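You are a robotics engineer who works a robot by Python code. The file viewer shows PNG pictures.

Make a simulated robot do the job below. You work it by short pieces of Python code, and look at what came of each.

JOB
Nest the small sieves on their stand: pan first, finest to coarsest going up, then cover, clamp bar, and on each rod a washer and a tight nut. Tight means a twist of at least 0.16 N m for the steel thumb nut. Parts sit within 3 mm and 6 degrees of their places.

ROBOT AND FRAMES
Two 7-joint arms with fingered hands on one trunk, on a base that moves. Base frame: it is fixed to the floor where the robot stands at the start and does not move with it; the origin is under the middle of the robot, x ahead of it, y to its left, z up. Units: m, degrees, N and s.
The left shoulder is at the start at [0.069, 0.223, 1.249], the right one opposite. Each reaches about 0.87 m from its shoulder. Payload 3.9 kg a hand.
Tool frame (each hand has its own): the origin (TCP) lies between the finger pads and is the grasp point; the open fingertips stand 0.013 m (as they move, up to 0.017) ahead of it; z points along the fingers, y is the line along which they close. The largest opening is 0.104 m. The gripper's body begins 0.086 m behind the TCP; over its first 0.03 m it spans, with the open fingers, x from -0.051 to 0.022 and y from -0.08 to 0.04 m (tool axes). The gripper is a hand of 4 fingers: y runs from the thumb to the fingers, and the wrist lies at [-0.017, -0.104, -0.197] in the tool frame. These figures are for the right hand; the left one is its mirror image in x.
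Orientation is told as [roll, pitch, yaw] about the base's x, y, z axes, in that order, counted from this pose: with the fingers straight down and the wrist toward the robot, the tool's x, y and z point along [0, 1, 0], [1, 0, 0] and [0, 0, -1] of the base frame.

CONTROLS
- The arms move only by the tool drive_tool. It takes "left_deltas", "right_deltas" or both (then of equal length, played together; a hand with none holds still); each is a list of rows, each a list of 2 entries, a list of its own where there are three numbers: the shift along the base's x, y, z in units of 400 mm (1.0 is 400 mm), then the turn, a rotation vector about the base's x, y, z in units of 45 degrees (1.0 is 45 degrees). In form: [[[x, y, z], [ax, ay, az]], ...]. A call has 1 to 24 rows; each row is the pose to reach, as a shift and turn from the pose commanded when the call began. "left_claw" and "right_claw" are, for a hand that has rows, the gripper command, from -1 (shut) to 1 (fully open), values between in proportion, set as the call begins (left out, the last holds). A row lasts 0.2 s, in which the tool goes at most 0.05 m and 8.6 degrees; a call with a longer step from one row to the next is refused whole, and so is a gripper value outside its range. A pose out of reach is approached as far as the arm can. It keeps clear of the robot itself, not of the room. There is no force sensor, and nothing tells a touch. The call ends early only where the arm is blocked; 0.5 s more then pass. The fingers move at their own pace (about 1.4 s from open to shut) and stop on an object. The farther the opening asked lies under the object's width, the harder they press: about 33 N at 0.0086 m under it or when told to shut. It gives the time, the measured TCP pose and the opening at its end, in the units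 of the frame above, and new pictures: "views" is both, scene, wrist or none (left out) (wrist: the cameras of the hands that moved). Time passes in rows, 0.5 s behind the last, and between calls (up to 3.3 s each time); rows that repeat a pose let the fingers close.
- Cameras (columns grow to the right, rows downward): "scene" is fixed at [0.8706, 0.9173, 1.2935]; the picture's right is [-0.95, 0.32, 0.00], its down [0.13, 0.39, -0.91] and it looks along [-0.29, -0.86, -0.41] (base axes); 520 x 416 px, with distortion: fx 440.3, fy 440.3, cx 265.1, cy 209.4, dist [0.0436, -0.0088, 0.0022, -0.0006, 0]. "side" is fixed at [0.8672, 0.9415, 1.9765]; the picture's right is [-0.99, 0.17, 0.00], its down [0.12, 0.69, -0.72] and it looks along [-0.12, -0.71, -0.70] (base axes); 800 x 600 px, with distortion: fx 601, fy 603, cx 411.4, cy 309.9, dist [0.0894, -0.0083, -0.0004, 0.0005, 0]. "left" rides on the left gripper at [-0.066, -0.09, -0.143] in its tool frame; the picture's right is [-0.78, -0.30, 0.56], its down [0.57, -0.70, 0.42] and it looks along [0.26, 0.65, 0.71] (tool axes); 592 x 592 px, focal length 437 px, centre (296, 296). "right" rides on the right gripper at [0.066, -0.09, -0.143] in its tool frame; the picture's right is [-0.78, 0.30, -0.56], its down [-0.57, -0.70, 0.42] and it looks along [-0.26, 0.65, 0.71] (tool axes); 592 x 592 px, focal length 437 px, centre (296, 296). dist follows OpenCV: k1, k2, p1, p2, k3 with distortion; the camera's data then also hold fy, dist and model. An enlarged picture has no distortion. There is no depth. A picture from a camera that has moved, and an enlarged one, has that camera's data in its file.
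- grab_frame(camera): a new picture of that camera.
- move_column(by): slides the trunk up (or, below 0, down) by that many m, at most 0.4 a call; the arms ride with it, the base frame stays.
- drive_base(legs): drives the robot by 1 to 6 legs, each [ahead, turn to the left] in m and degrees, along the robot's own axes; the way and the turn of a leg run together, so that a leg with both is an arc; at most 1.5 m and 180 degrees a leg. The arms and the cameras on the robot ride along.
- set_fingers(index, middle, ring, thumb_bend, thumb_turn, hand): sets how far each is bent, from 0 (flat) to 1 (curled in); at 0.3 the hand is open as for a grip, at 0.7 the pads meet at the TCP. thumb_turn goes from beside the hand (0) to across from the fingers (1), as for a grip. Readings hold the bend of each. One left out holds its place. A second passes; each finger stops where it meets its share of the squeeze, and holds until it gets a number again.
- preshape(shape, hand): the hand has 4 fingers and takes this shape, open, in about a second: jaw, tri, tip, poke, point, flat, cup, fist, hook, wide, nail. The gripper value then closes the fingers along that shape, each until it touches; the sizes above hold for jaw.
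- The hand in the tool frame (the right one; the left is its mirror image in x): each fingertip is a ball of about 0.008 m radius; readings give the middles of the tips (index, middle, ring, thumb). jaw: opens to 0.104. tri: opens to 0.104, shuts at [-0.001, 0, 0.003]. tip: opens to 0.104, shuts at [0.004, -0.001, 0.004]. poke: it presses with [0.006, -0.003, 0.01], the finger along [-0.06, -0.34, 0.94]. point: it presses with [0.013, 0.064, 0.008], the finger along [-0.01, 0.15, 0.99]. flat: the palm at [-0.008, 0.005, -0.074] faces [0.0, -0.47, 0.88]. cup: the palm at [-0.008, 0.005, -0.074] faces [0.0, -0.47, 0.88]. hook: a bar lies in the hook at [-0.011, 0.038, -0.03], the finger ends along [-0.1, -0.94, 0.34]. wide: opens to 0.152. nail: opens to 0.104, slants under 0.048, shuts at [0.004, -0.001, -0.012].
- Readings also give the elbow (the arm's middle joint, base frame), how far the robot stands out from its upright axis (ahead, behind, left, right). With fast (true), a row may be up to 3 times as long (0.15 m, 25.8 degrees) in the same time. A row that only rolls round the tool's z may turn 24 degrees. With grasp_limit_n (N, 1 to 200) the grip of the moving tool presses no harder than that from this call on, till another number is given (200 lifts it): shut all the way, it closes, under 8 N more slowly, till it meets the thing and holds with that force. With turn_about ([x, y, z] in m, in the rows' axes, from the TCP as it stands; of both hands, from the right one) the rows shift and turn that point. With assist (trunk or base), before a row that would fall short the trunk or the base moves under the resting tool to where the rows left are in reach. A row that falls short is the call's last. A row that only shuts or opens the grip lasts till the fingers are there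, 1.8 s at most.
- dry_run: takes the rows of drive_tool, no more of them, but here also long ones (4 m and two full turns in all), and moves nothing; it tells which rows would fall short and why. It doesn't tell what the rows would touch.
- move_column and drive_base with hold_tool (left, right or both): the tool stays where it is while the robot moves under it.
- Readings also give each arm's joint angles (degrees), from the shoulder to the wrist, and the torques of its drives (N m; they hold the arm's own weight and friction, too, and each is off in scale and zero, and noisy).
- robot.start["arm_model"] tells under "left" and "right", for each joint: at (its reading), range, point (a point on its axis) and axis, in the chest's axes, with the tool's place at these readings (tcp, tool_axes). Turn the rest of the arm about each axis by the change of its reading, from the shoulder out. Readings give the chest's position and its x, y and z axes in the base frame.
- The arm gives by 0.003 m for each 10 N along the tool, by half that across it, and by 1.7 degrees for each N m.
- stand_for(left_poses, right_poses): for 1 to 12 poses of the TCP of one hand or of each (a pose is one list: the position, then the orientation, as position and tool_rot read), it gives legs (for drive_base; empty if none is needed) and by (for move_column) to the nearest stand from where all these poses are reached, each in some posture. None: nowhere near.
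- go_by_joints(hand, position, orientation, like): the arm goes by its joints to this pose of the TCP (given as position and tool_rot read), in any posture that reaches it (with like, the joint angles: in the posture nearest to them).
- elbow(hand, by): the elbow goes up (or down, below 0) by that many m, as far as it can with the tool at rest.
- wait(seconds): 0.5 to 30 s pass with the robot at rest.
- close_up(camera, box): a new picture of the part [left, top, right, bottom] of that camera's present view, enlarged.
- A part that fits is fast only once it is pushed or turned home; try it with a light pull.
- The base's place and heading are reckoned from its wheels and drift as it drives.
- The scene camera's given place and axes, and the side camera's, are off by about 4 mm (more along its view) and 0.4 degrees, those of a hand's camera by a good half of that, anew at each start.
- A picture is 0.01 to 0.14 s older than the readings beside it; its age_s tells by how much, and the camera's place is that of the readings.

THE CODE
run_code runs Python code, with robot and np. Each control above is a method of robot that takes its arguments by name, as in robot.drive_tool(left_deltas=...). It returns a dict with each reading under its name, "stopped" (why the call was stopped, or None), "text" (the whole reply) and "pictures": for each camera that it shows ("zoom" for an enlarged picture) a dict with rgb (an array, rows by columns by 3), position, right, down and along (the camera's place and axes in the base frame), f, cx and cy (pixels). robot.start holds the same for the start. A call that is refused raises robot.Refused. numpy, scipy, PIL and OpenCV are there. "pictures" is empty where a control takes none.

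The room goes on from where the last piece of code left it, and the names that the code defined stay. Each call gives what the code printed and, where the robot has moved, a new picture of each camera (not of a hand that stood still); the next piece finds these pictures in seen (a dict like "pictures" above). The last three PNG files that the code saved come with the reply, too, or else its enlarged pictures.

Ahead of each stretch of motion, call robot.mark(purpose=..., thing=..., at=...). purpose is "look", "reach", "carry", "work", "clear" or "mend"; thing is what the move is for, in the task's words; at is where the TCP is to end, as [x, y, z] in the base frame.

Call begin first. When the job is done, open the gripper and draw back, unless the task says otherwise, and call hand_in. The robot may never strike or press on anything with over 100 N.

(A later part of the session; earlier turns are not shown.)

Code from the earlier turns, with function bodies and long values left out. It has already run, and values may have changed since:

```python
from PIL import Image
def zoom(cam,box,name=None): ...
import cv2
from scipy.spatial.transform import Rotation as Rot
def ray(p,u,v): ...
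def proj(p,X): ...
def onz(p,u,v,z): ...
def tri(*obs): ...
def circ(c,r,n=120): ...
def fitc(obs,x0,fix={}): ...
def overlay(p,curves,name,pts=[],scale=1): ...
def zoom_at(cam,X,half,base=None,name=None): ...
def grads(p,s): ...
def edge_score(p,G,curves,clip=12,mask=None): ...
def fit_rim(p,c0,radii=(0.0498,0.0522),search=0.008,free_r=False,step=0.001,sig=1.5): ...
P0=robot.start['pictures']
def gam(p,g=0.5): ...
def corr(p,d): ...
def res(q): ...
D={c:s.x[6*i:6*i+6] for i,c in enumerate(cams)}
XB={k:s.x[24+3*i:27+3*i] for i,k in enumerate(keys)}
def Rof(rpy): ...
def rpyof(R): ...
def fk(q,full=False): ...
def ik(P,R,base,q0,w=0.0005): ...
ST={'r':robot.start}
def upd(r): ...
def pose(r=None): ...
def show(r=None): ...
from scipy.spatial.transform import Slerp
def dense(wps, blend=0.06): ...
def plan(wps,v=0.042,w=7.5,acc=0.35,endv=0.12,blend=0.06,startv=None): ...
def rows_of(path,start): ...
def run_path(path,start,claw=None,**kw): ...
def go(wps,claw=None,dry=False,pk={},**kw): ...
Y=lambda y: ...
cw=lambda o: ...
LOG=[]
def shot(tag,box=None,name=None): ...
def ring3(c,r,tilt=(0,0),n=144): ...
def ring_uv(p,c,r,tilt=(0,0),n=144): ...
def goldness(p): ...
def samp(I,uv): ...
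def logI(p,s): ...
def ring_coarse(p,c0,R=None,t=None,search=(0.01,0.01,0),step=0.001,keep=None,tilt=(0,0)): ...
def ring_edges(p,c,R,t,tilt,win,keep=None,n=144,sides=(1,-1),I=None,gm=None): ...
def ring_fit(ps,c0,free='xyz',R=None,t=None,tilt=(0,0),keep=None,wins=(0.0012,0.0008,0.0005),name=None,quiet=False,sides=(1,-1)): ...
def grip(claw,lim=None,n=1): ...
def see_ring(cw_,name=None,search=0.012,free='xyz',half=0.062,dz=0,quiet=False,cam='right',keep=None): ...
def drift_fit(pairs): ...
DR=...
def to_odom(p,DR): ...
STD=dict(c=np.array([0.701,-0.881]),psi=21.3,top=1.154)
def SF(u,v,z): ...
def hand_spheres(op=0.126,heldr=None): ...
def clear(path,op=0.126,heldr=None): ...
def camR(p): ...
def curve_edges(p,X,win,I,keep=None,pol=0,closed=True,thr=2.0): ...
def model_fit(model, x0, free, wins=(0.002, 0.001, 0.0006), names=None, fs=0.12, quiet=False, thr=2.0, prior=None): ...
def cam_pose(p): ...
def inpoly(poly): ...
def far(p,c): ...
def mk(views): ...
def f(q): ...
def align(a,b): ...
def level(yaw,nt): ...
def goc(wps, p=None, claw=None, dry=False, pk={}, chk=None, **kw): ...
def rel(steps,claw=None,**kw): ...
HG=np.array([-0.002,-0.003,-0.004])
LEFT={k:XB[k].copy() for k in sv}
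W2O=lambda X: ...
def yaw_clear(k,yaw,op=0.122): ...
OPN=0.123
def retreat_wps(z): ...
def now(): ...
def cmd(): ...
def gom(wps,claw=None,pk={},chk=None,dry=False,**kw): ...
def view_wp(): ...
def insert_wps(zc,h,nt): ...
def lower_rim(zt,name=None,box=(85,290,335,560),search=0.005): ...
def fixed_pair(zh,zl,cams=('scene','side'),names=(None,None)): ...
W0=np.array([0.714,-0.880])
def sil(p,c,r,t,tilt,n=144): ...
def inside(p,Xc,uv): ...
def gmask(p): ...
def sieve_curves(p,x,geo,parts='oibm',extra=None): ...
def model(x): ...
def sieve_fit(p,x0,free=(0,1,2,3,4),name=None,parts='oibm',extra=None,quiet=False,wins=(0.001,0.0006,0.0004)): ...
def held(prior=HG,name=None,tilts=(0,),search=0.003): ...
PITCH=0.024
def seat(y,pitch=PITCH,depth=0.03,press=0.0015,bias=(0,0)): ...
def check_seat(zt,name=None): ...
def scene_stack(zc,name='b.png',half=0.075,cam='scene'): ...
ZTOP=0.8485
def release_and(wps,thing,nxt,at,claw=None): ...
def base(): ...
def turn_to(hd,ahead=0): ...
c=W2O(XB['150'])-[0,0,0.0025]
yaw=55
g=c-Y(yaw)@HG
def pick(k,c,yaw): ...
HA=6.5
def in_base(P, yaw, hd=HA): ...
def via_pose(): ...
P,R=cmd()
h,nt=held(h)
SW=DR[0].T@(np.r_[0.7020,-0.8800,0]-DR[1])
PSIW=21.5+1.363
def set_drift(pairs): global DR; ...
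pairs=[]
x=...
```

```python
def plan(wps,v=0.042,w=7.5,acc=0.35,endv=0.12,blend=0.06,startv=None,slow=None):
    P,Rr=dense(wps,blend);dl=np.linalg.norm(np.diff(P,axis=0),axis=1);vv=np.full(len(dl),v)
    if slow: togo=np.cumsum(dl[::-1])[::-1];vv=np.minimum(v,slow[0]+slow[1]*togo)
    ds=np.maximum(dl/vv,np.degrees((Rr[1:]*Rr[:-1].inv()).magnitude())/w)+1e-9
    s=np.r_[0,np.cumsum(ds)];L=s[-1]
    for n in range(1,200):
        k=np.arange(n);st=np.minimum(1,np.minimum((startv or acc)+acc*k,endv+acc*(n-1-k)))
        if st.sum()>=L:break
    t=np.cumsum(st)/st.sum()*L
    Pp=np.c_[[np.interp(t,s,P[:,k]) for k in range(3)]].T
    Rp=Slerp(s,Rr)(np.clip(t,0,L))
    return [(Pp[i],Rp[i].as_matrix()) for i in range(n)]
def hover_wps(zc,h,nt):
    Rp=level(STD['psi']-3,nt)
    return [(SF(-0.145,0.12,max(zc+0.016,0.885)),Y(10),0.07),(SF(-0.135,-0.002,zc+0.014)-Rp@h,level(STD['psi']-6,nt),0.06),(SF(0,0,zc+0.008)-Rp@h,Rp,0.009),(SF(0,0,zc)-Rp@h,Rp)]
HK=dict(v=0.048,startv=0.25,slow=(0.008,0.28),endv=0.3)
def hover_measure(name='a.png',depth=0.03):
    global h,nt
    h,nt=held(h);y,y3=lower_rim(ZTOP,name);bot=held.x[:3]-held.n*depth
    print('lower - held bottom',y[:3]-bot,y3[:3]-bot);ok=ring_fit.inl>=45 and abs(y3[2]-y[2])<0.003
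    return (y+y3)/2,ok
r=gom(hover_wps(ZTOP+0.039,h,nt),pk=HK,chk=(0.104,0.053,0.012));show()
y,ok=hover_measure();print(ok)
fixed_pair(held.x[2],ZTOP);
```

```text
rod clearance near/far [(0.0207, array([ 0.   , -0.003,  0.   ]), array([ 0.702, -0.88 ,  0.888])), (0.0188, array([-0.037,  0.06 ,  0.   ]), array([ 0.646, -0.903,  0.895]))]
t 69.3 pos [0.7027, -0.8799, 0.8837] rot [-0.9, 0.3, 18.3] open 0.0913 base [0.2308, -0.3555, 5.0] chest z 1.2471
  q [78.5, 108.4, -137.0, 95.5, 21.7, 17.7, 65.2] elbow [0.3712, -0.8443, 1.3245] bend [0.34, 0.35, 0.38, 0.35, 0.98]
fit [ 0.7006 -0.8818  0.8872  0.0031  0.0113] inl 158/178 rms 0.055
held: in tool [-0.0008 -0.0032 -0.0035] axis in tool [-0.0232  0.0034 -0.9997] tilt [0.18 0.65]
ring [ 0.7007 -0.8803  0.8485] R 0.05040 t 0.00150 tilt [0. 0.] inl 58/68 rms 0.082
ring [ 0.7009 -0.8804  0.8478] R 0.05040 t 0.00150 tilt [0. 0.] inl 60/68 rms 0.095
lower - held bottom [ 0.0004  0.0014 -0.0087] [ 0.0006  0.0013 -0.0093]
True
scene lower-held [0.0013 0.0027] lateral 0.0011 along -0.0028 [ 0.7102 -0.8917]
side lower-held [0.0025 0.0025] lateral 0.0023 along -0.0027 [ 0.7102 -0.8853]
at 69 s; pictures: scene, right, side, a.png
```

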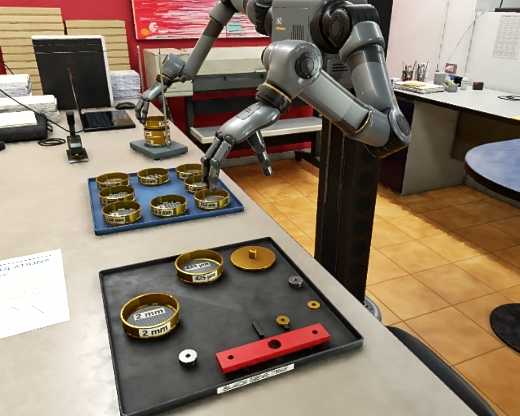

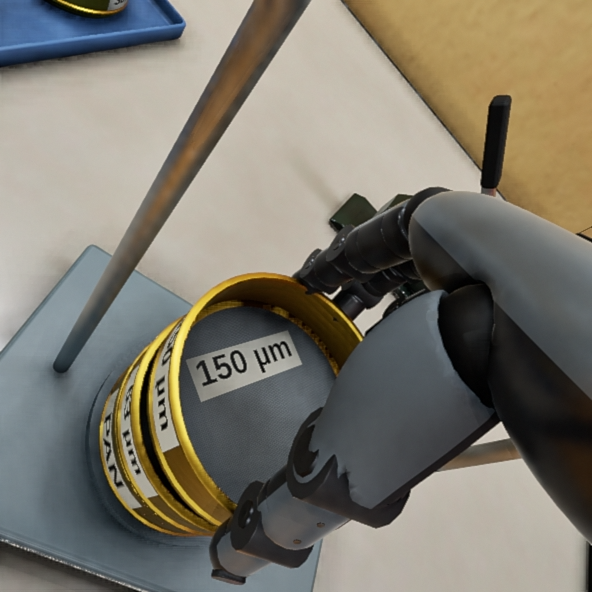

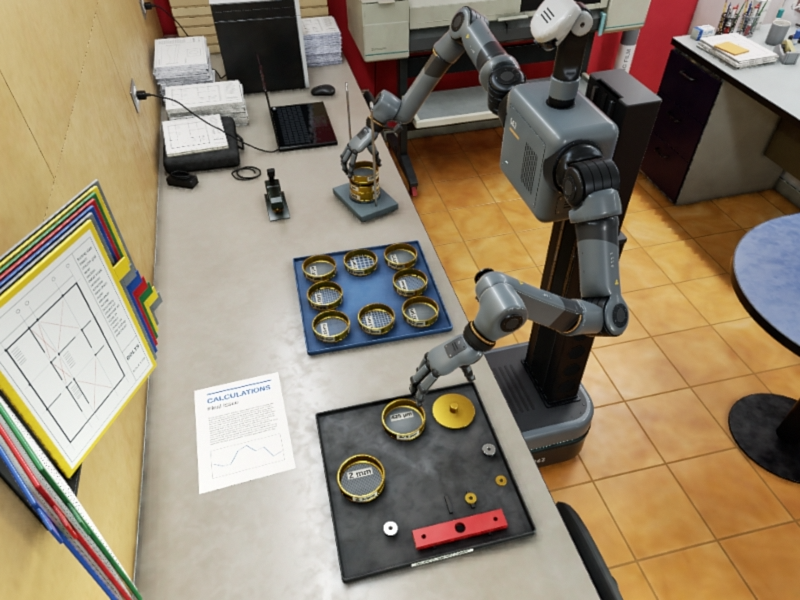

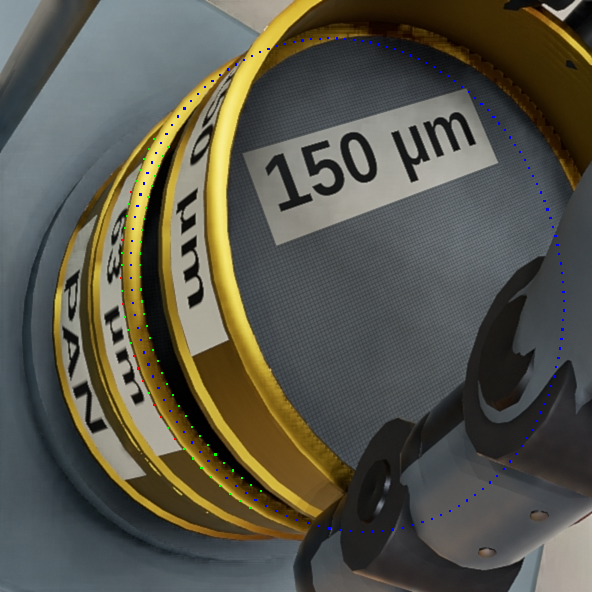

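```python
pl=[p for p in LOG if p['tag']=='lower'][-1];hx=held.x
uvh,_,_=ring_uv(pl,hx[:3]-[0,0,0.0205],0.0535,hx[5:]);uvr,_,_=ring_uv(pl,hx[:3],0.0535,hx[5:])
ins=inpoly(cv2.convexHull(np.vstack([uvh,uvr]).astype(np.float32))[:,0]);keep=lambda uv:~ins(uv)
for sd_ in ((1,),(-1,)): ring_fit(pl,y[:3],'xy',keep=keep,sides=sd_,wins=(0.0005,0.0004))
z=zoom_at('scene',np.r_[W0,0.865],0.05,corr(P0['scene'],D['scene']));Image.fromarray(gam(z,0.7)['rgb']).resize((1040,834),Image.BICUBIC).save('b.png');print(z['f'])
z=shot('x',[115,350,225,530]);Image.fromarray(gam(z,0.6)['rgb']).save('a.png')
```

```text
ring [ 0.7007 -0.8803  0.8482] R 0.05040 t 0.00150 tilt [0. 0.] inl 41/42 rms 0.118
ring [ 0.7008 -0.8803  0.8482] R 0.05040 t 0.00150 tilt [0. 0.] inl 39/40 rms 0.043
6964.7
at 69 s; pictures: b.png, a.png
```

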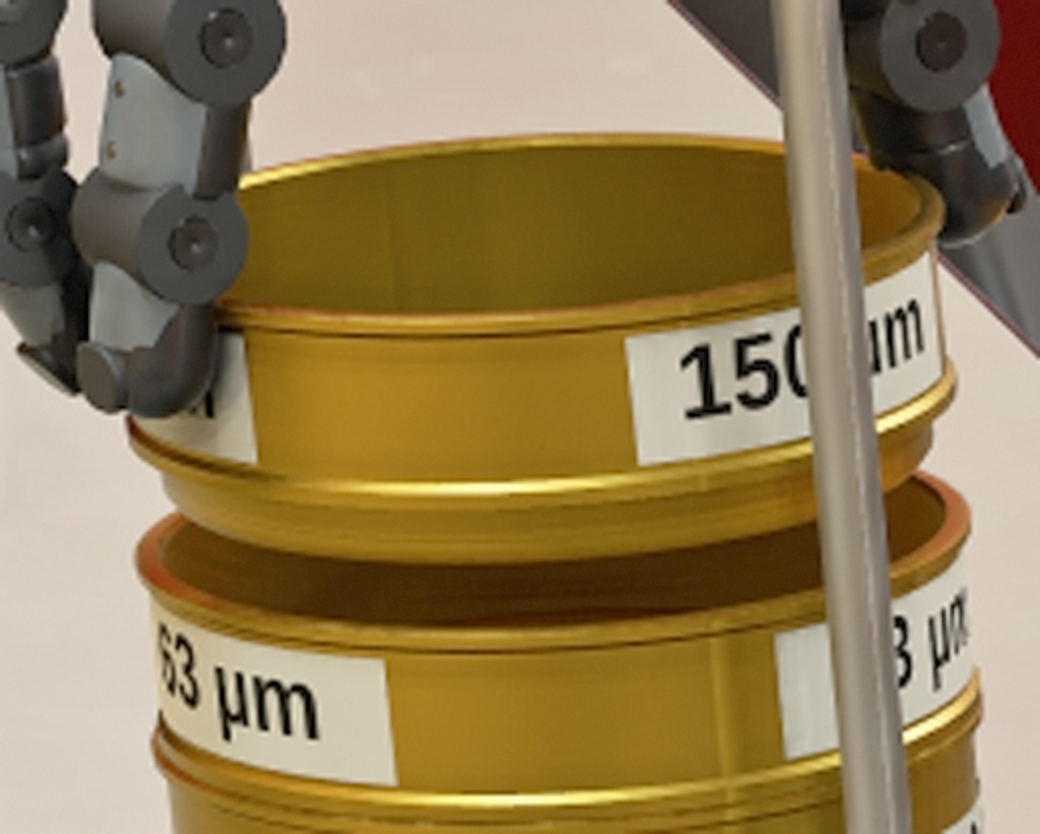

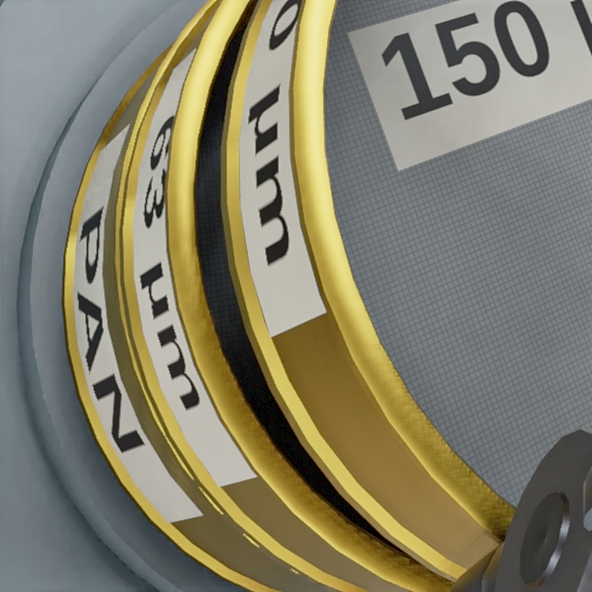

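```python
def do_seat(y,name='b.png',**kw):
    global ZTOP
    r=seat(y,**kw);hh,_=held(h);c=held.x[:3];tilt=np.degrees(np.linalg.norm(held.x[5:]))
    print('slip',hh-h,'rim',c,'expected z',round(ZTOP+PITCH,4),'tilt',round(tilt,2),'tq',r['right_joint torques'])
    scene_stack(ZTOP+0.005,name,0.06)
    ok=abs(c[2]-ZTOP-PITCH)<0.0028 and tilt<1.3 and np.linalg.norm(hh-h)<0.002
    if ok:ZTOP+=PITCH;STD['c']=0.5*STD['c']+0.5*c[:2]
    return ok
def best_yaw(k,pref,lo_=-45,hi_=65):
    ys=np.arange(lo_,hi_+1,1.0);cl=np.array([yaw_clear(k,y) for y in ys]);sc=np.minimum(cl,0.012)*1000-0.02*np.abs(ys-pref)
    i=np.argmax(sc);print(k,'yaw',ys[i],'clear',round(cl[i],4));return float(ys[i])
def retreat_wps(z):
    return [(SF(0,0,z+0.038),Y(STD['psi']-3),0.015),(SF(-0.14,0.0,z+0.046),Y(STD['psi']-5),0.06),(SF(-0.145,0.13,max(z+0.02,0.875)),Y(15),0.07)]
NAME={'63':'63 µm','150':'150 µm','212':'212 µm','300':'300 µm','425':'425 µm','600':'600 µm','1.18':'1.18 mm','2':'2 mm','3.35':'3.35 mm','5':'5 mm','6.3':'6.3 mm','10':'10 mm'}
def next_blue(prev,k,yaw):
    c=W2O(XB[k])-[0,0,0.0025];g=c-Y(yaw)@HG
    release_and(retreat_wps(ZTOP-0.003)+[(g+[0,0,0.045],Y(yaw))],NAME[prev]+' sieve',NAME[k]+' sieve',g);show()
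    x=see_ring(c,name='a.png',search=0.008,dz=0.002);print(x[:3]-c);return x[:3]
ok=do_seat(y);print(ok)
if ok:
    yaw=best_yaw('212',35);c=next_blue('150','212',yaw)
```

```text
seat move [ 0.0002  0.0014 -0.0165] [-0.18 -0.65  0.  ]
fit [ 0.701  -0.8812  0.8727  0.0001  0.0008] inl 166/181 rms 0.054
held: in tool [-0.001  -0.004  -0.0031] axis in tool [-0.0243  0.0111 -0.9996] tilt [0.01 0.05]
slip [-0.0002 -0.0008  0.0004] rim [ 0.701  -0.8812  0.8727] expected z 0.8725 tilt 0.05 tq [5.83, 8.96, 5.01, -2.08, -0.02, 0.13, -0.1]
True
212 yaw 60.0 clear 0.0121
rod clearance near/far [(0.046, array([ 0.008,  0.   , -0.101]), array([ 0.703, -0.879,  0.867])), (0.0199, array([-0.037,  0.07 ,  0.   ]), array([ 0.643, -0.904,  0.911]))]
Traceback (most recent call last):
  File "code45", line 22, in <module>
    yaw=best_yaw('212',35);c=next_blue('150','212',yaw)
                             ~~~~~~~~~^^^^^^^^^^^^^^^^^
  File "code45", line 18, in next_blue
    release_and(retreat_wps(ZTOP-0.003)+[(g+[0,0,0.045],Y(yaw))],NAME[prev]+' sieve',NAME[k]+' sieve',g);show()
    ~~~~~~~~~~~^^^^^^^^^^^^^^^^^^^^^^^^^^^^^^^^^^^^^^^^^^^^^^^^^^^^^^^^^^^^^^^^^^^^^^^^^^^^^^^^^^^^^^^^^
  File "code40", line 9, in release_and
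    if not t.startswith('every row is in reach'):raise Exception(t)
                                                 ^^^^^^^^^^^^^^^^^^
Exception: right hand would fall short: row 14, 15, 16, 17, 18, 19, 20, 21 (row 14: joint 2, 4, 5 at its end (1 is at the shoulder); short by 0.044 m and 3.0 degrees; another posture of the arm reaches the last pose; with assist the robot looks for a place from which the rows are in reach)
right fingertips at the last pose, as now bent (base frame): [[0.641, -0.221, 0.823], [0.66, -0.233, 0.823], [0.679, -0.247, 0.828], [0.594, -0.326, 0.828]]
at 71 s; pictures: scene, right, side, b.png
```

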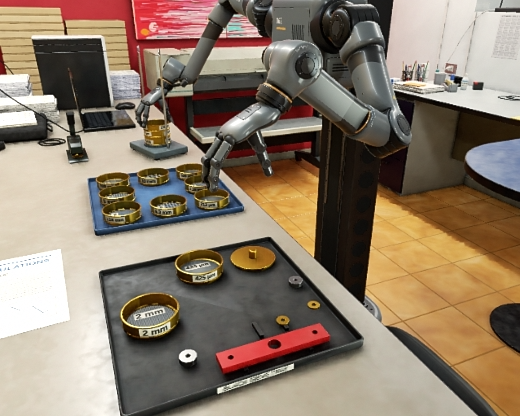

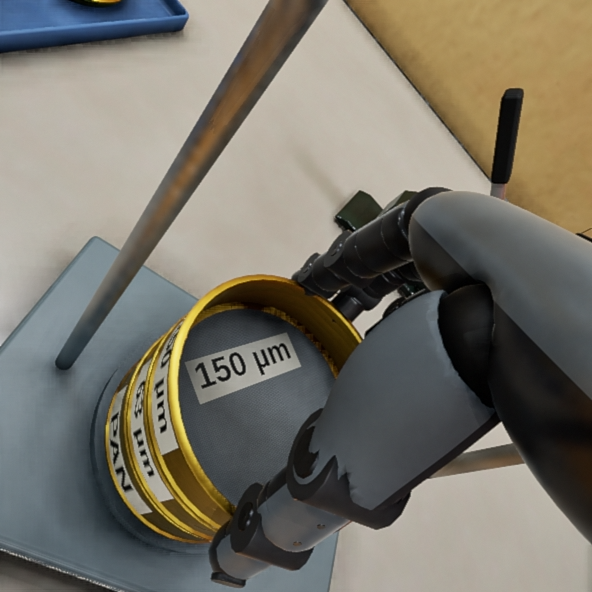

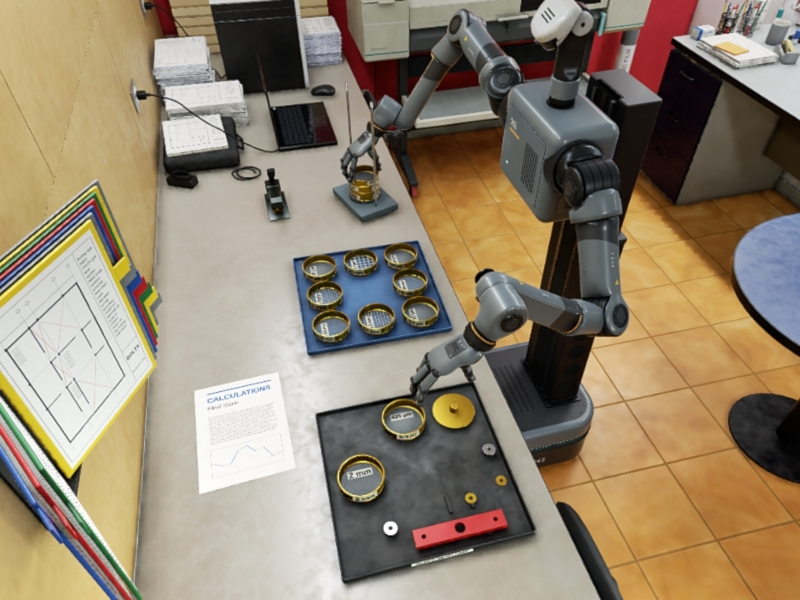

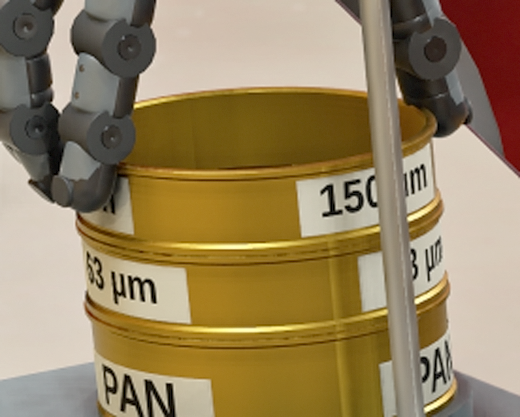

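```python
def shoulder():
    r=ST['r'];A=np.array(r['chest axes']).T;return np.array(r['chest position'])+A@np.array([0.069,-0.223,0])
def wdist(path): return np.round([np.linalg.norm(p+R@np.array([-0.017,-0.104,-0.197])-shoulder()) for p,R in path],2)
def retreat_wps(z):
    return [(SF(0,0,z+0.038),Y(STD['psi']-3),0.015),(SF(-0.135,0.0,z+0.044),Y(STD['psi']),0.06),(SF(-0.125,0.125,max(0.5*z+0.44,0.865)),Y(40),0.07),((0.675,-0.57,0.855),Y(52),0.1)]
c=W2O(XB['212'])-[0,0,0.0025];yaw=60;g=c-Y(yaw)@HG
Wp=retreat_wps(ZTOP-0.003)+[(g+[0,0,0.045],Y(yaw))]
path=gom(Wp,dry=True,chk=(OPN,None,0),pk=dict(v=0.046));print(wdist(path))
q0=np.array(ST['r']['right_joint angles']);B=(*base(),ST['r']['chest position'][2]);print(q0)
q=q0.copy()
for i,(p,R) in enumerate(path):
    q,e,el=ik(p,R,B,q,w=0.002)
    if i%2==0:print(i,p.round(2),q.round(),round(e,3),el.round(2))
```

```text
rod clearance near/far [(0.0222, array([-0.037,  0.074, -0.045]), array([ 0.552, -0.827,  0.882])), (0.0224, array([-0.037,  0.047, -0.069]), array([ 0.66 , -0.897,  0.909]))]
21 rows every row is in reach
right fingertips at the last pose, as now bent (base frame): [[0.641, -0.221, 0.823], [0.66, -0.233, 0.823], [0.679, -0.247, 0.828], [0.594, -0.326, 0.828]]
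[0.49 0.48 0.47 0.47 0.45 0.42 0.4  0.38 0.37 0.36 0.36 0.36 0.36 0.36 0.36 0.36 0.37 0.38 0.39 0.4  0.4 ]
[  66.   106.8 -125.5   97.    33.4   15.9   54.2]
0 [ 0.7  -0.88  0.88] [  67.  109. -126.   97.   24.   17.   63.] 0.0 [ 0.37 -0.85  1.32]
2 [ 0.65 -0.9   0.91] [  66.  119. -125.   99.   12.   25.   69.] 0.0 [ 0.32 -0.84  1.34]
4 [ 0.57 -0.9   0.9 ] [  66.  128. -132.  105.   11.   30.   56.] 0.0 [ 0.28 -0.83  1.36]
6 [ 0.55 -0.81  0.88] [  67.  128. -136.  116.    7.   25.   47.] 0.0 [ 0.28 -0.83  1.35]
8 [ 0.59 -0.73  0.87] [  72.  121. -137.  124.    8.   14.   46.] 0.0 [ 0.31 -0.84  1.34]
10 [ 0.63 -0.65  0.86] [ 27. 109. -83. 130.  26.   1.  38.] 0.0 [ 0.37 -0.85  1.32]
12 [ 0.66 -0.56  0.85] [ 37.  95. -85. 131.  32. -13.  33.] 0.0 [ 0.41 -0.85  1.27]
14 [ 0.66 -0.47  0.85] [ 37.  81. -83. 130.  26. -26.  39.] 0.0 [ 0.45 -0.83  1.21]
16 [ 0.64 -0.38  0.84] [ 39.  65. -83. 128.  21. -38.  43.] 0.0 [ 0.49 -0.79  1.15]
18 [ 0.63 -0.3   0.83] [ 41.  49. -85. 122.  19. -47.  46.] 0.0 [ 0.52 -0.73  1.1 ]
20 [ 0.62 -0.27  0.83] [ 42.  44. -85. 119.  18. -48.  46.] 0.0 [ 0.53 -0.71  1.09]
at 71 s; pictures: scene, side
```

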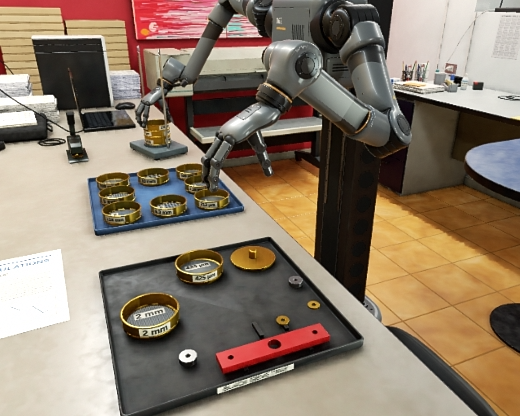

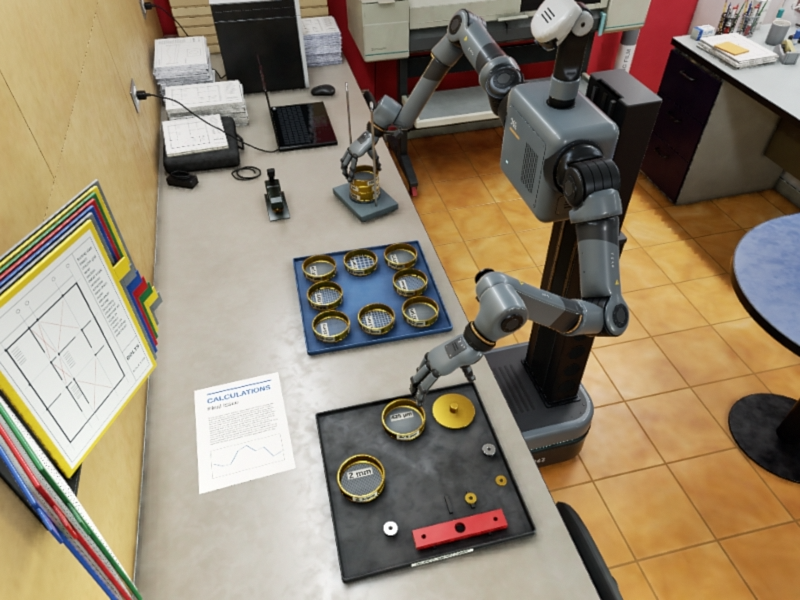

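```python
_clear=clear
def lagged(path,tau=0.2):
    p,R=path[0];out=[(p,R)];a=1-np.exp(-0.05/tau);seq=list(path)+[path[-1]]*3
    for (p0,R0_),(p1,R1) in zip(seq[:-1],seq[1:]):
        sl=Slerp([0,1],Rot.from_matrix([R0_,R1]))
        for t in (0.25,0.5,0.75,1):
            p=p+a*(p0+(p1-p0)*t-p);R=Rot.from_rotvec(a*Rot.from_matrix(sl(t).as_matrix()@R.T).as_rotvec()).as_matrix()@R
        out.append((p,R))
    return out
def clear(path,op=0.126,heldr=None):
    import io,contextlib
    with contextlib.redirect_stdout(io.StringIO()): a=_clear(path,op,heldr);b=_clear(lagged(path),op,heldr)
    print('rod clearance',a,'lagged',b,'min wrist dist',wdist(path).min());return min(a,b)
def retreat_wps(z):
    return [(SF(0,0,z+0.038),Y(STD['psi']-3),0.015),(SF(-0.15,-0.003,z+0.044),Y(STD['psi']),0.06),(SF(-0.135,0.135,max(0.5*z+0.44,0.865)),Y(38),0.07),((0.675,-0.56,0.855),Y(52),0.1)]
c=next_blue('150','212',60)
```

```text
rod clearance 0.0208 lagged 0.0213 min wrist dist 0.35
Traceback (most recent call last):
  File "code47", line 17, in <module>
    c=next_blue('150','212',60)
  File "code45", line 18, in next_blue
    release_and(retreat_wps(ZTOP-0.003)+[(g+[0,0,0.045],Y(yaw))],NAME[prev]+' sieve',NAME[k]+' sieve',g);show()
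    ~~~~~~~~~~~^^^^^^^^^^^^^^^^^^^^^^^^^^^^^^^^^^^^^^^^^^^^^^^^^^^^^^^^^^^^^^^^^^^^^^^^^^^^^^^^^^^^^^^^^
  File "code40", line 9, in release_and
    if not t.startswith('every row is in reach'):raise Exception(t)
                                                 ^^^^^^^^^^^^^^^^^^
Exception: right hand would fall short: row 15, 16, 17, 18, 19, 20, 21, 22 (row 15: joint 1, 2 at its end (1 is at the shoulder); short by 0.033 m and 1.0 degrees; another posture of the arm reaches the last pose; with assist the robot looks for a place from which the rows are in reach)
right fingertips at the last pose, as now bent (base frame): [[0.641, -0.221, 0.823], [0.66, -0.233, 0.823], [0.679, -0.247, 0.828], [0.594, -0.326, 0.828]]
at 71 s; pictures: scene, side
```

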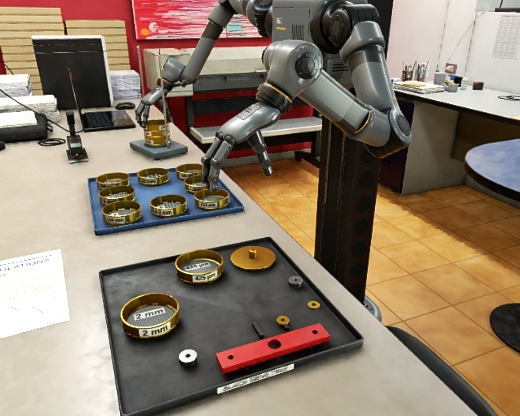

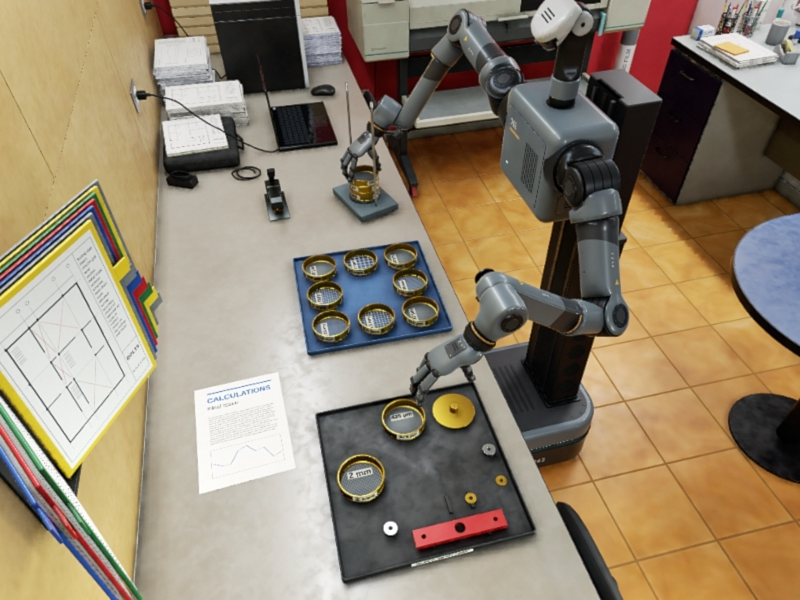

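```python
c=W2O(XB['212'])-[0,0,0.0025];yaw=60;g=c-Y(yaw)@HG
Wp=retreat_wps(ZTOP-0.003)[:3]+[((0.61,-0.64,0.89),Y(45))]
release_and(Wp,'150 µm sieve','212 µm sieve',g);show()
def sim_joints(Pg,Rg,like):
    q0=np.array(ST['r']['right_joint angles']);B=(*base(),ST['r']['chest position'][2]);q1,e,el=ik(Pg,Rg,B,np.array(like,float));print(q0,q1.round(),e)
    Rb=Rot.from_euler('z',B[2],degrees=True).as_matrix();o=np.array([B[0],B[1],B[3]]);path=[]
    for t in np.linspace(0,1,11):
        p,R,pts=fk(q0+(q1-q0)*t,True);p=Rb@p+o;R=Rb@R;path.append((p,R));print(round(t,1),p.round(3),rpyof(R).round(),'elbow',(Rb@pts[3]+o).round(2))
    clear(path);return q1
q1=sim_joints(g+[0,0,0.08],Y(yaw),[8,22,-40,119,13,-70,5])
```

```text
rod clearance 0.0206 lagged 0.0213 min wrist dist 0.32
t 75.5 pos [0.6096, -0.641, 0.8899] rot [0.0, 0.4, 44.8] open 0.1229 base [0.2308, -0.3555, 5.0] chest z 1.2474
  q [53.5, 115.8, -111.0, 135.5, 14.4, -0.4, 48.4] elbow [0.3392, -0.8443, 1.3448] bend [0.25, 0.25, 0.24, 0.0, 0.97]
[  53.5  115.8 -111.   135.5   14.4   -0.4   48.4] [  6.  19. -50. 121.  15. -73.   4.] 3.4316481905294625e-08
0.0 [ 0.612 -0.645  0.891] [-0.  0. 45.] elbow [ 0.34 -0.85  1.34]
0.1 [ 0.62  -0.61   0.863] [-3.  3. 52.] elbow [ 0.38 -0.85  1.31]
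0.2 [ 0.626 -0.568  0.84 ] [-5.  4. 59.] elbow [ 0.41 -0.85  1.28]
0.3 [ 0.628 -0.519  0.823] [-7.  4. 64.] elbow [ 0.44 -0.84  1.23]
0.4 [ 0.629 -0.468  0.814] [-9.  3. 67.] elbow [ 0.45 -0.83  1.19]
0.5 [ 0.628 -0.417  0.812] [-10.   2.  69.] elbow [ 0.46 -0.81  1.14]
0.6 [ 0.627 -0.371  0.818] [-10.   0.  70.] elbow [ 0.46 -0.78  1.09]
0.7 [ 0.626 -0.332  0.828] [-10.  -1.  69.] elbow [ 0.44 -0.75  1.05]
0.8 [ 0.626 -0.303  0.841] [-8. -2. 66.] elbow [ 0.43 -0.72  1.02]
0.9 [ 0.626 -0.283  0.854] [-5. -1. 63.] elbow [ 0.4  -0.68  0.99]
1.0 [ 0.624 -0.272  0.863] [ 0. -0. 60.] elbow [ 0.38 -0.64  0.97]
rod clearance 0.0757 lagged 0.0757 min wrist dist 0.33
at 75 s; pictures: scene, right, side
```

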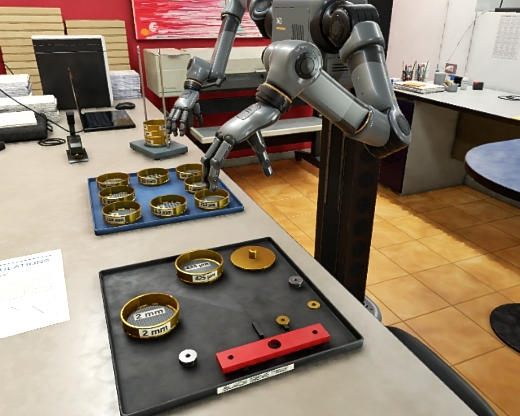

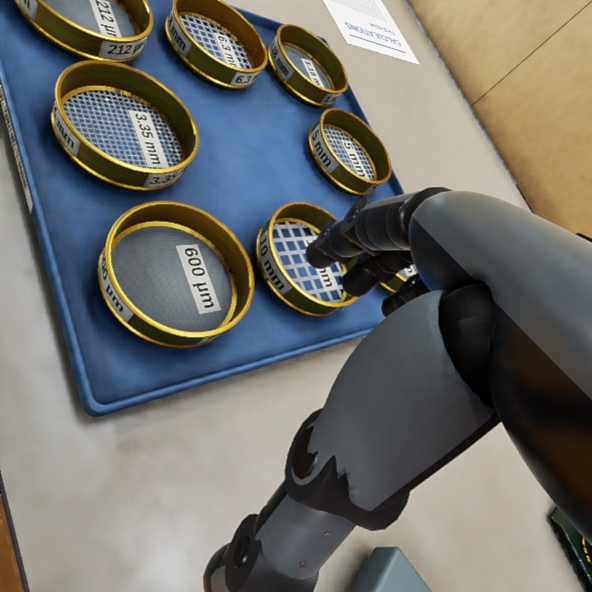

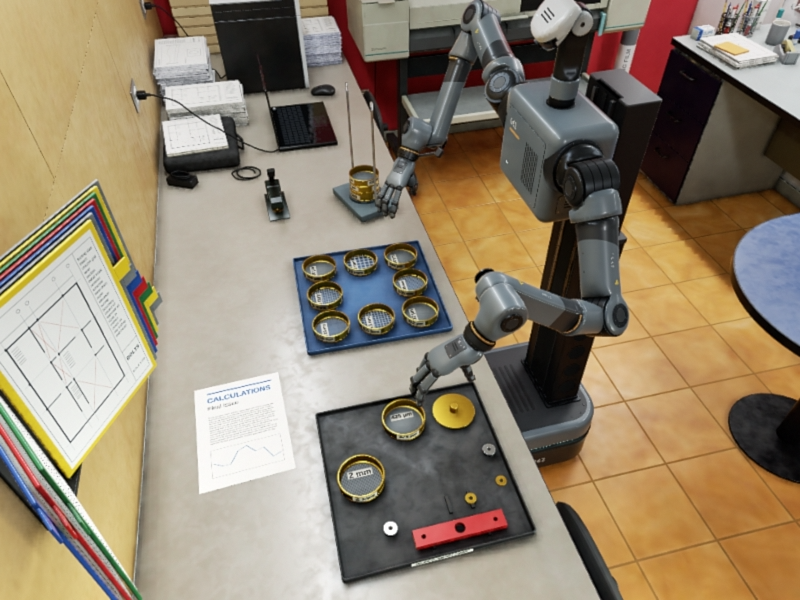

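```python
r=gom([((0.64,-0.48,0.86),Y(54),0.1),(g+[0,0,0.045],Y(yaw))],pk=dict(v=0.046));show()
x=see_ring(c,name='a.png',search=0.008,dz=0.002);print(x[:3]-c)
```

```text
t 78.1 pos [0.6248, -0.2747, 0.8286] rot [-0.1, -0.3, 60.2] open 0.1229 base [0.2308, -0.3555, 5.0] chest z 1.248
  q [72.3, 44.6, -114.4, 117.4, 7.7, -35.3, 81.4] elbow [0.6004, -0.6728, 1.204] bend [0.25, 0.25, 0.24, 0.0, 0.97]
ring [ 0.6248 -0.2761  0.7878] R 0.05040 t 0.00150 tilt [0. 0.] inl 184/200 rms 0.079
[ 0.0001 -0.      0.0008]
at 78 s; pictures: scene, right, side, a.png
```

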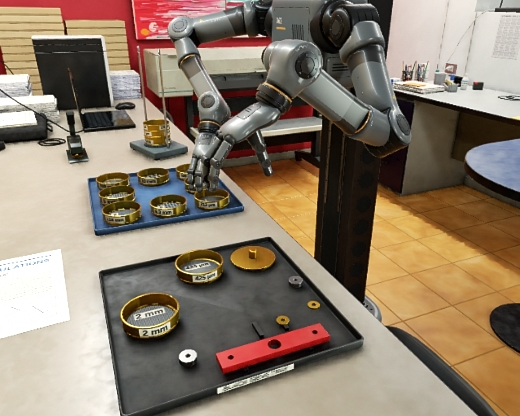

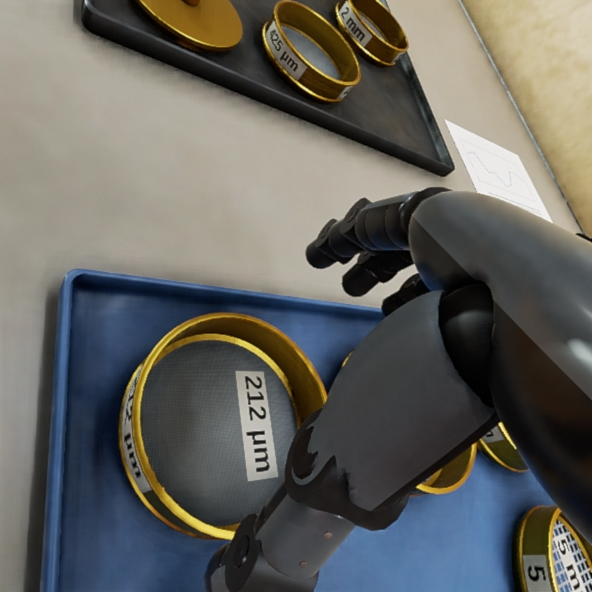

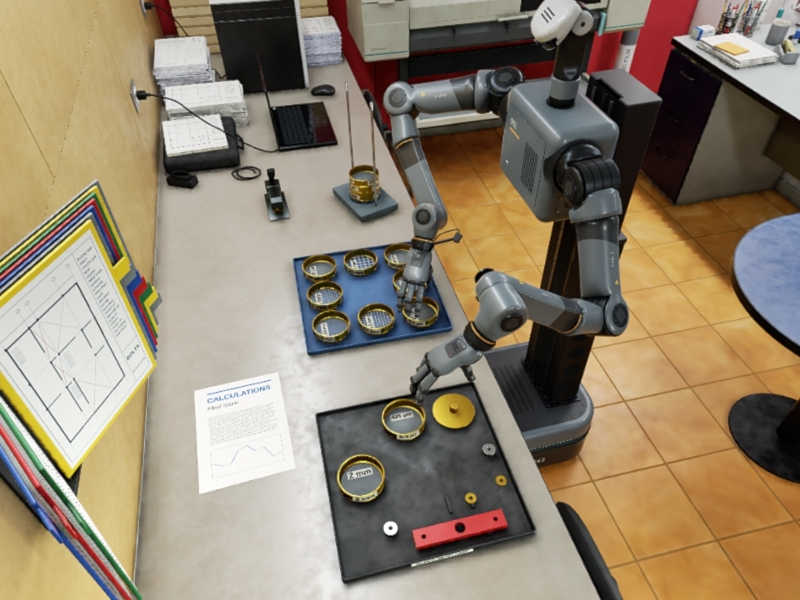

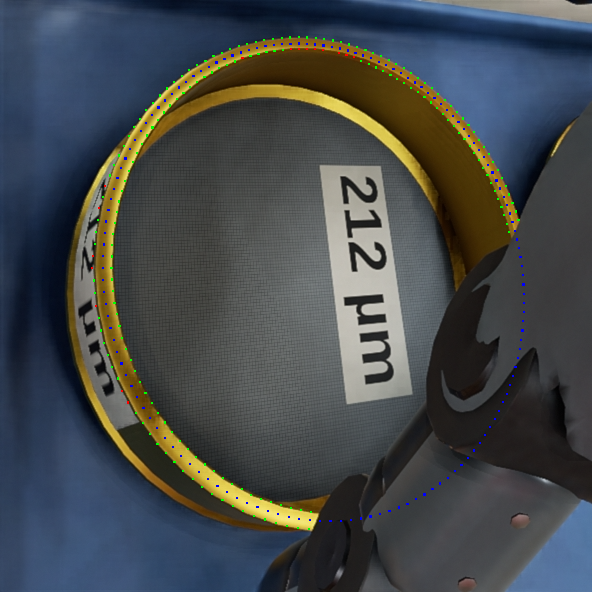

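```python
robot.mark(purpose='mend',thing='elbow posture',at=list(map(float,pose()[0])))
r=upd(robot.elbow(hand='right',by=-0.22));show()
robot.mark(purpose='reach',thing='212 µm sieve',at=list(map(float,g)))
x=see_ring(x[:3],search=0.006,dz=0.002)
def carry_wps(P,R,zc,h,nt):
    Rp=level(STD['psi']-3,nt);W=[(P+[0,0,0.062],R,0.025)]
    if P[1]>-0.47 and P[0]<0.72:W.append(((0.675,-0.56,0.865),Y(50),0.1))
    return W+[(SF(-0.135,0.135,max(0.5*zc+0.43,0.87)),Y(36),0.07),(SF(-0.145,-0.003,zc+0.014)-Rp@h,level(STD['psi']-1,nt),0.06),(SF(0,0,zc+0.008)-Rp@h,Rp,0.009),(SF(0,0,zc)-Rp@h,Rp)]
def pick_carry(k,c,yaw):
    global h,nt
    h,nt=pick(k,c,yaw)
    assert abs(h[2]+0.004)<0.003 and np.linalg.norm(nt[:2])<0.05
    robot.mark(purpose='carry',thing=NAME[k]+' sieve',at=list(map(float,SF(0,0,ZTOP+0.021))))
    hp=np.array([-0.0008,-0.003,h[2]+0.001]);npd=np.array([-0.02,-0.002,-1])/np.linalg.norm([-0.02,-0.002,-1])
    gom(carry_wps(*cmd(),ZTOP+0.039,hp,npd),pk=HK,chk=(0.104,0.053,0.012));show()
    return hover_measure()
y,ok=pick_carry('212',x[:3],60);print(ok)
```

```text
t 80.2 pos [0.6246, -0.2738, 0.8287] rot [0.0, -0.3, 60.3] open 0.1229 base [0.2308, -0.3555, 5.0] chest z 1.2478
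  q [11.3, 27.6, -56.9, 118.2, 17.3, -62.5, 11.6] elbow [0.4056, -0.6686, 0.9883] bend [0.25, 0.25, 0.24, 0.0, 0.97]
ring [ 0.6244 -0.277   0.7874] R 0.05040 t 0.00150 tilt [0. 0.] inl 186/198 rms 0.089
at grasp, ring in tool [-0.0018 -0.0006 -0.0046]
grip 0.0923 [0.33, 0.33, 0.36, 0.36, 0.98]
fit [ 0.6251 -0.2772  0.7888 -0.0059  0.0034] inl 189/197 rms 0.061
held: in tool [-0.0026 -0.0008 -0.0049] axis in tool [-0.0027 -0.0005 -1.    ] tilt [-0.34  0.2 ]
rod clearance 0.0203 lagged 0.0203 min wrist dist 0.34
t 89.0 pos [0.702, -0.8817, 0.9053] rot [-1.0, -0.2, 18.2] open 0.0952 base [0.2308, -0.3555, 5.0] chest z 1.247
  q [-25.7, 60.1, 22.8, 102.6, 78.0, -56.6, -24.8] elbow [0.2694, -0.8245, 1.1239] bend [0.33, 0.34, 0.4, 0.32, 0.98]
fit [ 0.7018 -0.8865  0.9087 -0.0537 -0.0372] inl 171/201 rms 0.070
held: in tool [-0.0032 -0.0025 -0.0021] axis in tool [ 0.0452 -0.0168 -0.9988] tilt [-3.08 -2.13]
ring [ 0.7012 -0.8815  0.8725] R 0.05040 t 0.00150 tilt [0. 0.] inl 76/84 rms 0.079
ring [ 0.7014 -0.8815  0.8719] R 0.05040 t 0.00150 tilt [0. 0.] inl 78/84 rms 0.078
lower - held bottom [-0.0017  0.0066 -0.0062] [-0.0016  0.0066 -0.0068]
True
at 89 s; pictures: scene, right, side, a.png
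```

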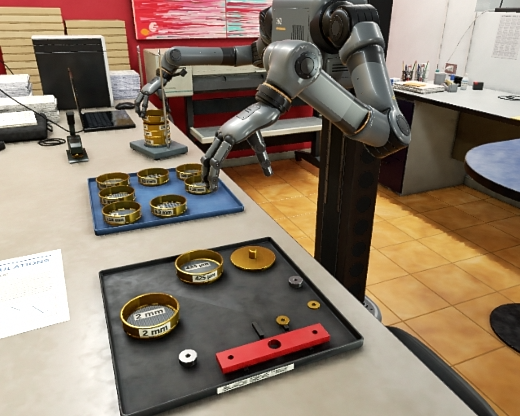

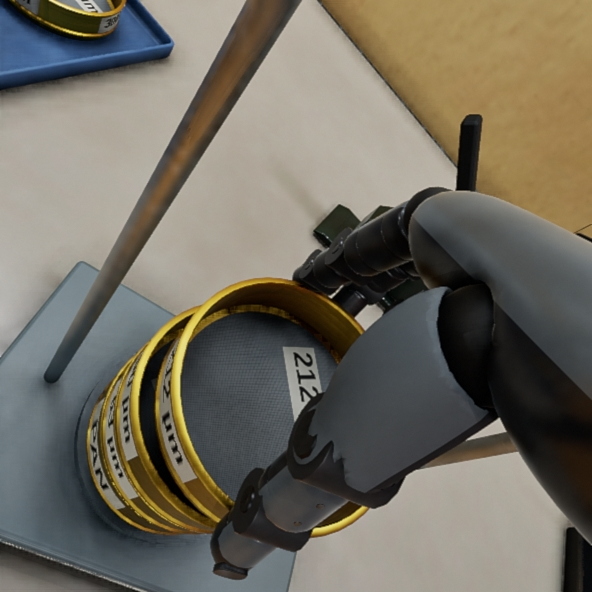

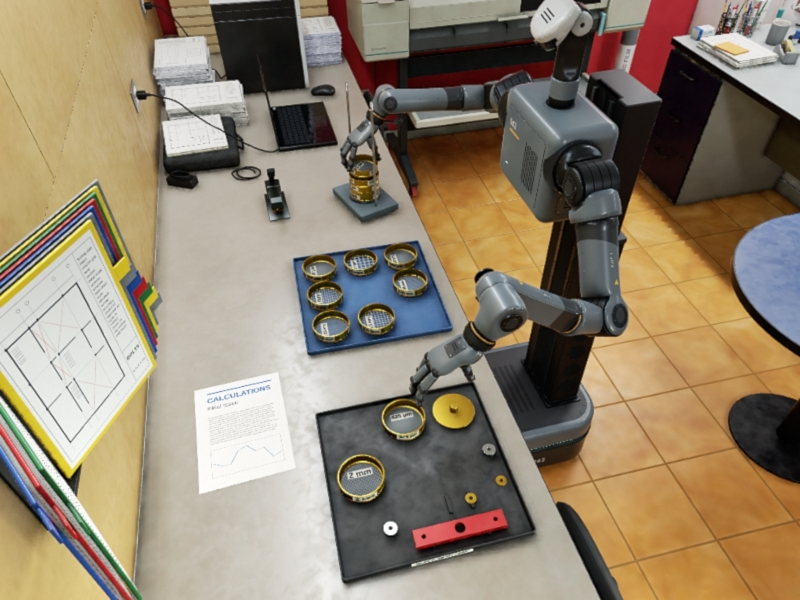

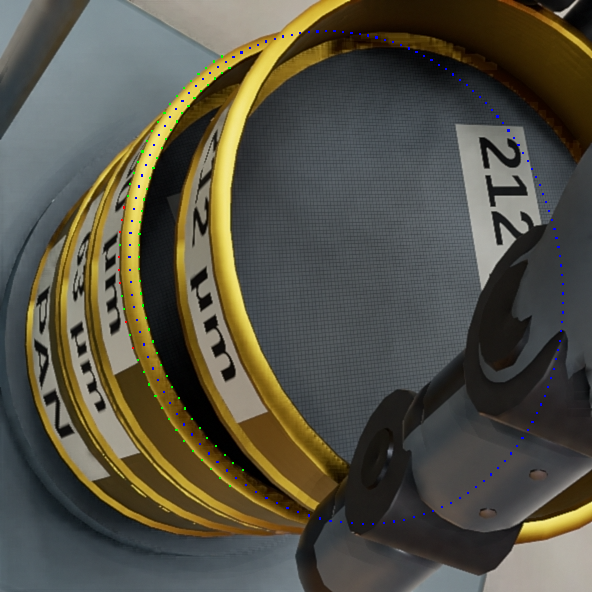

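```python
HG=np.array([-0.0003,-0.003,-0.0045])
def seat(y,pitch=PITCH,depth=0.03,press=0.0015,bias=(0,0)):
    P,R=cam_pose(held.p);bot=held.x[:3]-held.n*depth
    Q=align(held.n,[0,0,1]);rv=np.degrees(Rot.from_matrix(Q).as_rotvec())
    goal_bot=np.r_[y[:2]+bias,y[2]+pitch-depth-press]
    d=goal_bot+Q@(P-bot)-P;print('seat move',d,rv.round(2))
    assert np.linalg.norm(d[:2])<0.009 and -0.024<d[2]<-0.008
    e=max(np.linalg.norm(d[:2]),np.linalg.norm(goal_bot[:2]-bot[:2]),np.linalg.norm(rv)*0.001)
    fr=([(0.35,0),(0.8,0.02),(1,0.07)] if e>0.004 else [(0.55,0.03)] if e>0.0015 else [])+[(1,0.16),(1,0.38),(1,0.68),(1,0.9),(1,1)]
    return rel([(*(d[:2]*a),d[2]*b,*(rv*a)) for a,b in fr])
ok=do_seat(y);print(ok)
```

```text
seat move [-0.0006  0.0051 -0.0138] [3.08 2.13 0.  ]
fit [ 0.703  -0.8796  0.9041  0.0135 -0.0244] inl 176/197 rms 0.063
held: in tool [-0.0033 -0.0028 -0.0027] axis in tool [ 0.0317 -0.0268 -0.9991] tilt [ 0.77 -1.4 ]
slip [-0.0001 -0.0002 -0.0005] rim [ 0.703  -0.8796  0.9041] expected z 0.8965 tilt 1.6 tq [1.01, 10.26, 4.86, 2.6, -0.23, -0.33, -0.14]
False
at 91 s; pictures: scene, right, side, b.png
```

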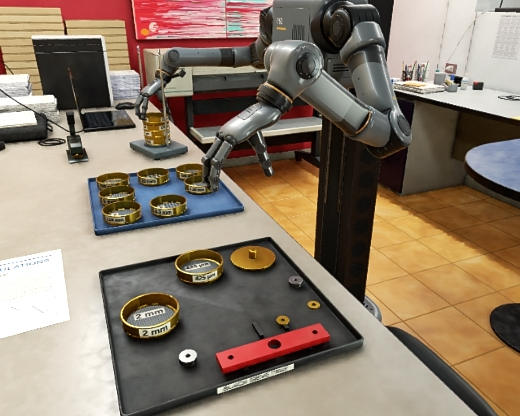

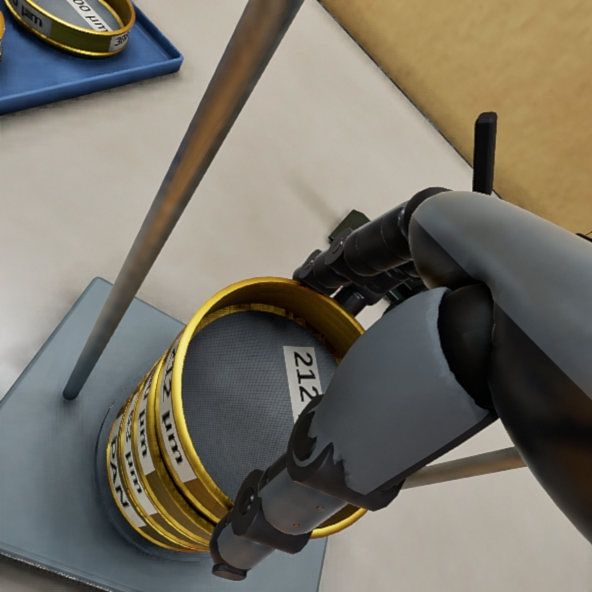

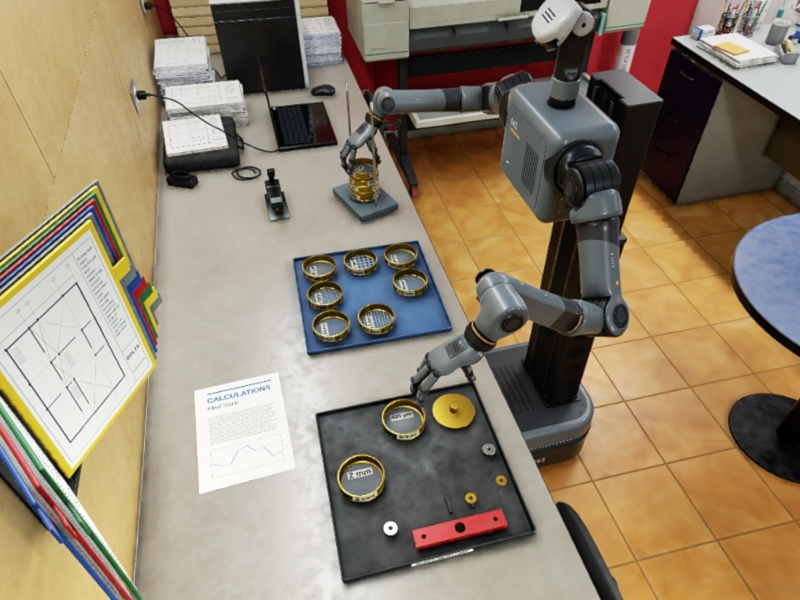

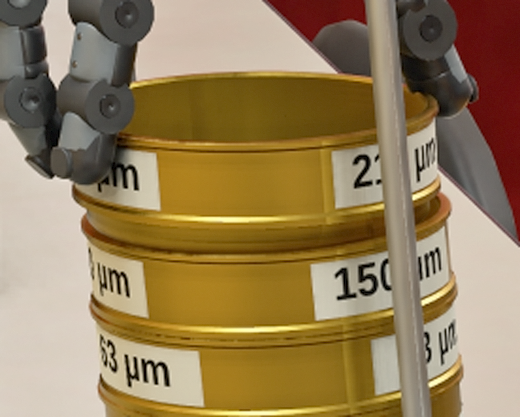

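```python
h,nt=held(h);y,y3=lower_rim(ZTOP,'a.png');bot=held.x[:3]-held.n*0.03;print('lower - held bottom',y[:3]-bot,y3[:3]-bot)
Pc,Rc=cmd();Pn,Rn=now();print('cmd',Pc,'now',Pn,'read',pose()[0],rpyof(Rn))
```

```text
fit [ 0.703  -0.8796  0.9041  0.0136 -0.0246] inl 175/197 rms 0.062
held: in tool [-0.0033 -0.0028 -0.0027] axis in tool [ 0.0316 -0.027  -0.9991] tilt [ 0.78 -1.41]
ring [ 0.6987 -0.8832  0.8725] R 0.05040 t 0.00150 tilt [0. 0.] inl 19/31 rms 0.120
ring [ 0.6988 -0.8833  0.8723] R 0.05040 t 0.00150 tilt [0. 0.] inl 18/31 rms 0.111
lower - held bottom [-0.005  -0.0041 -0.0016] [-0.005  -0.0041 -0.0018]
cmd [ 0.7023 -0.875   0.8929] now [ 0.7046 -0.8755  0.9016] read [ 0.7023 -0.8735  0.9007] [ 2.108  -0.0334 18.3252]
at 91 s; pictures: scene, side, a.png
```

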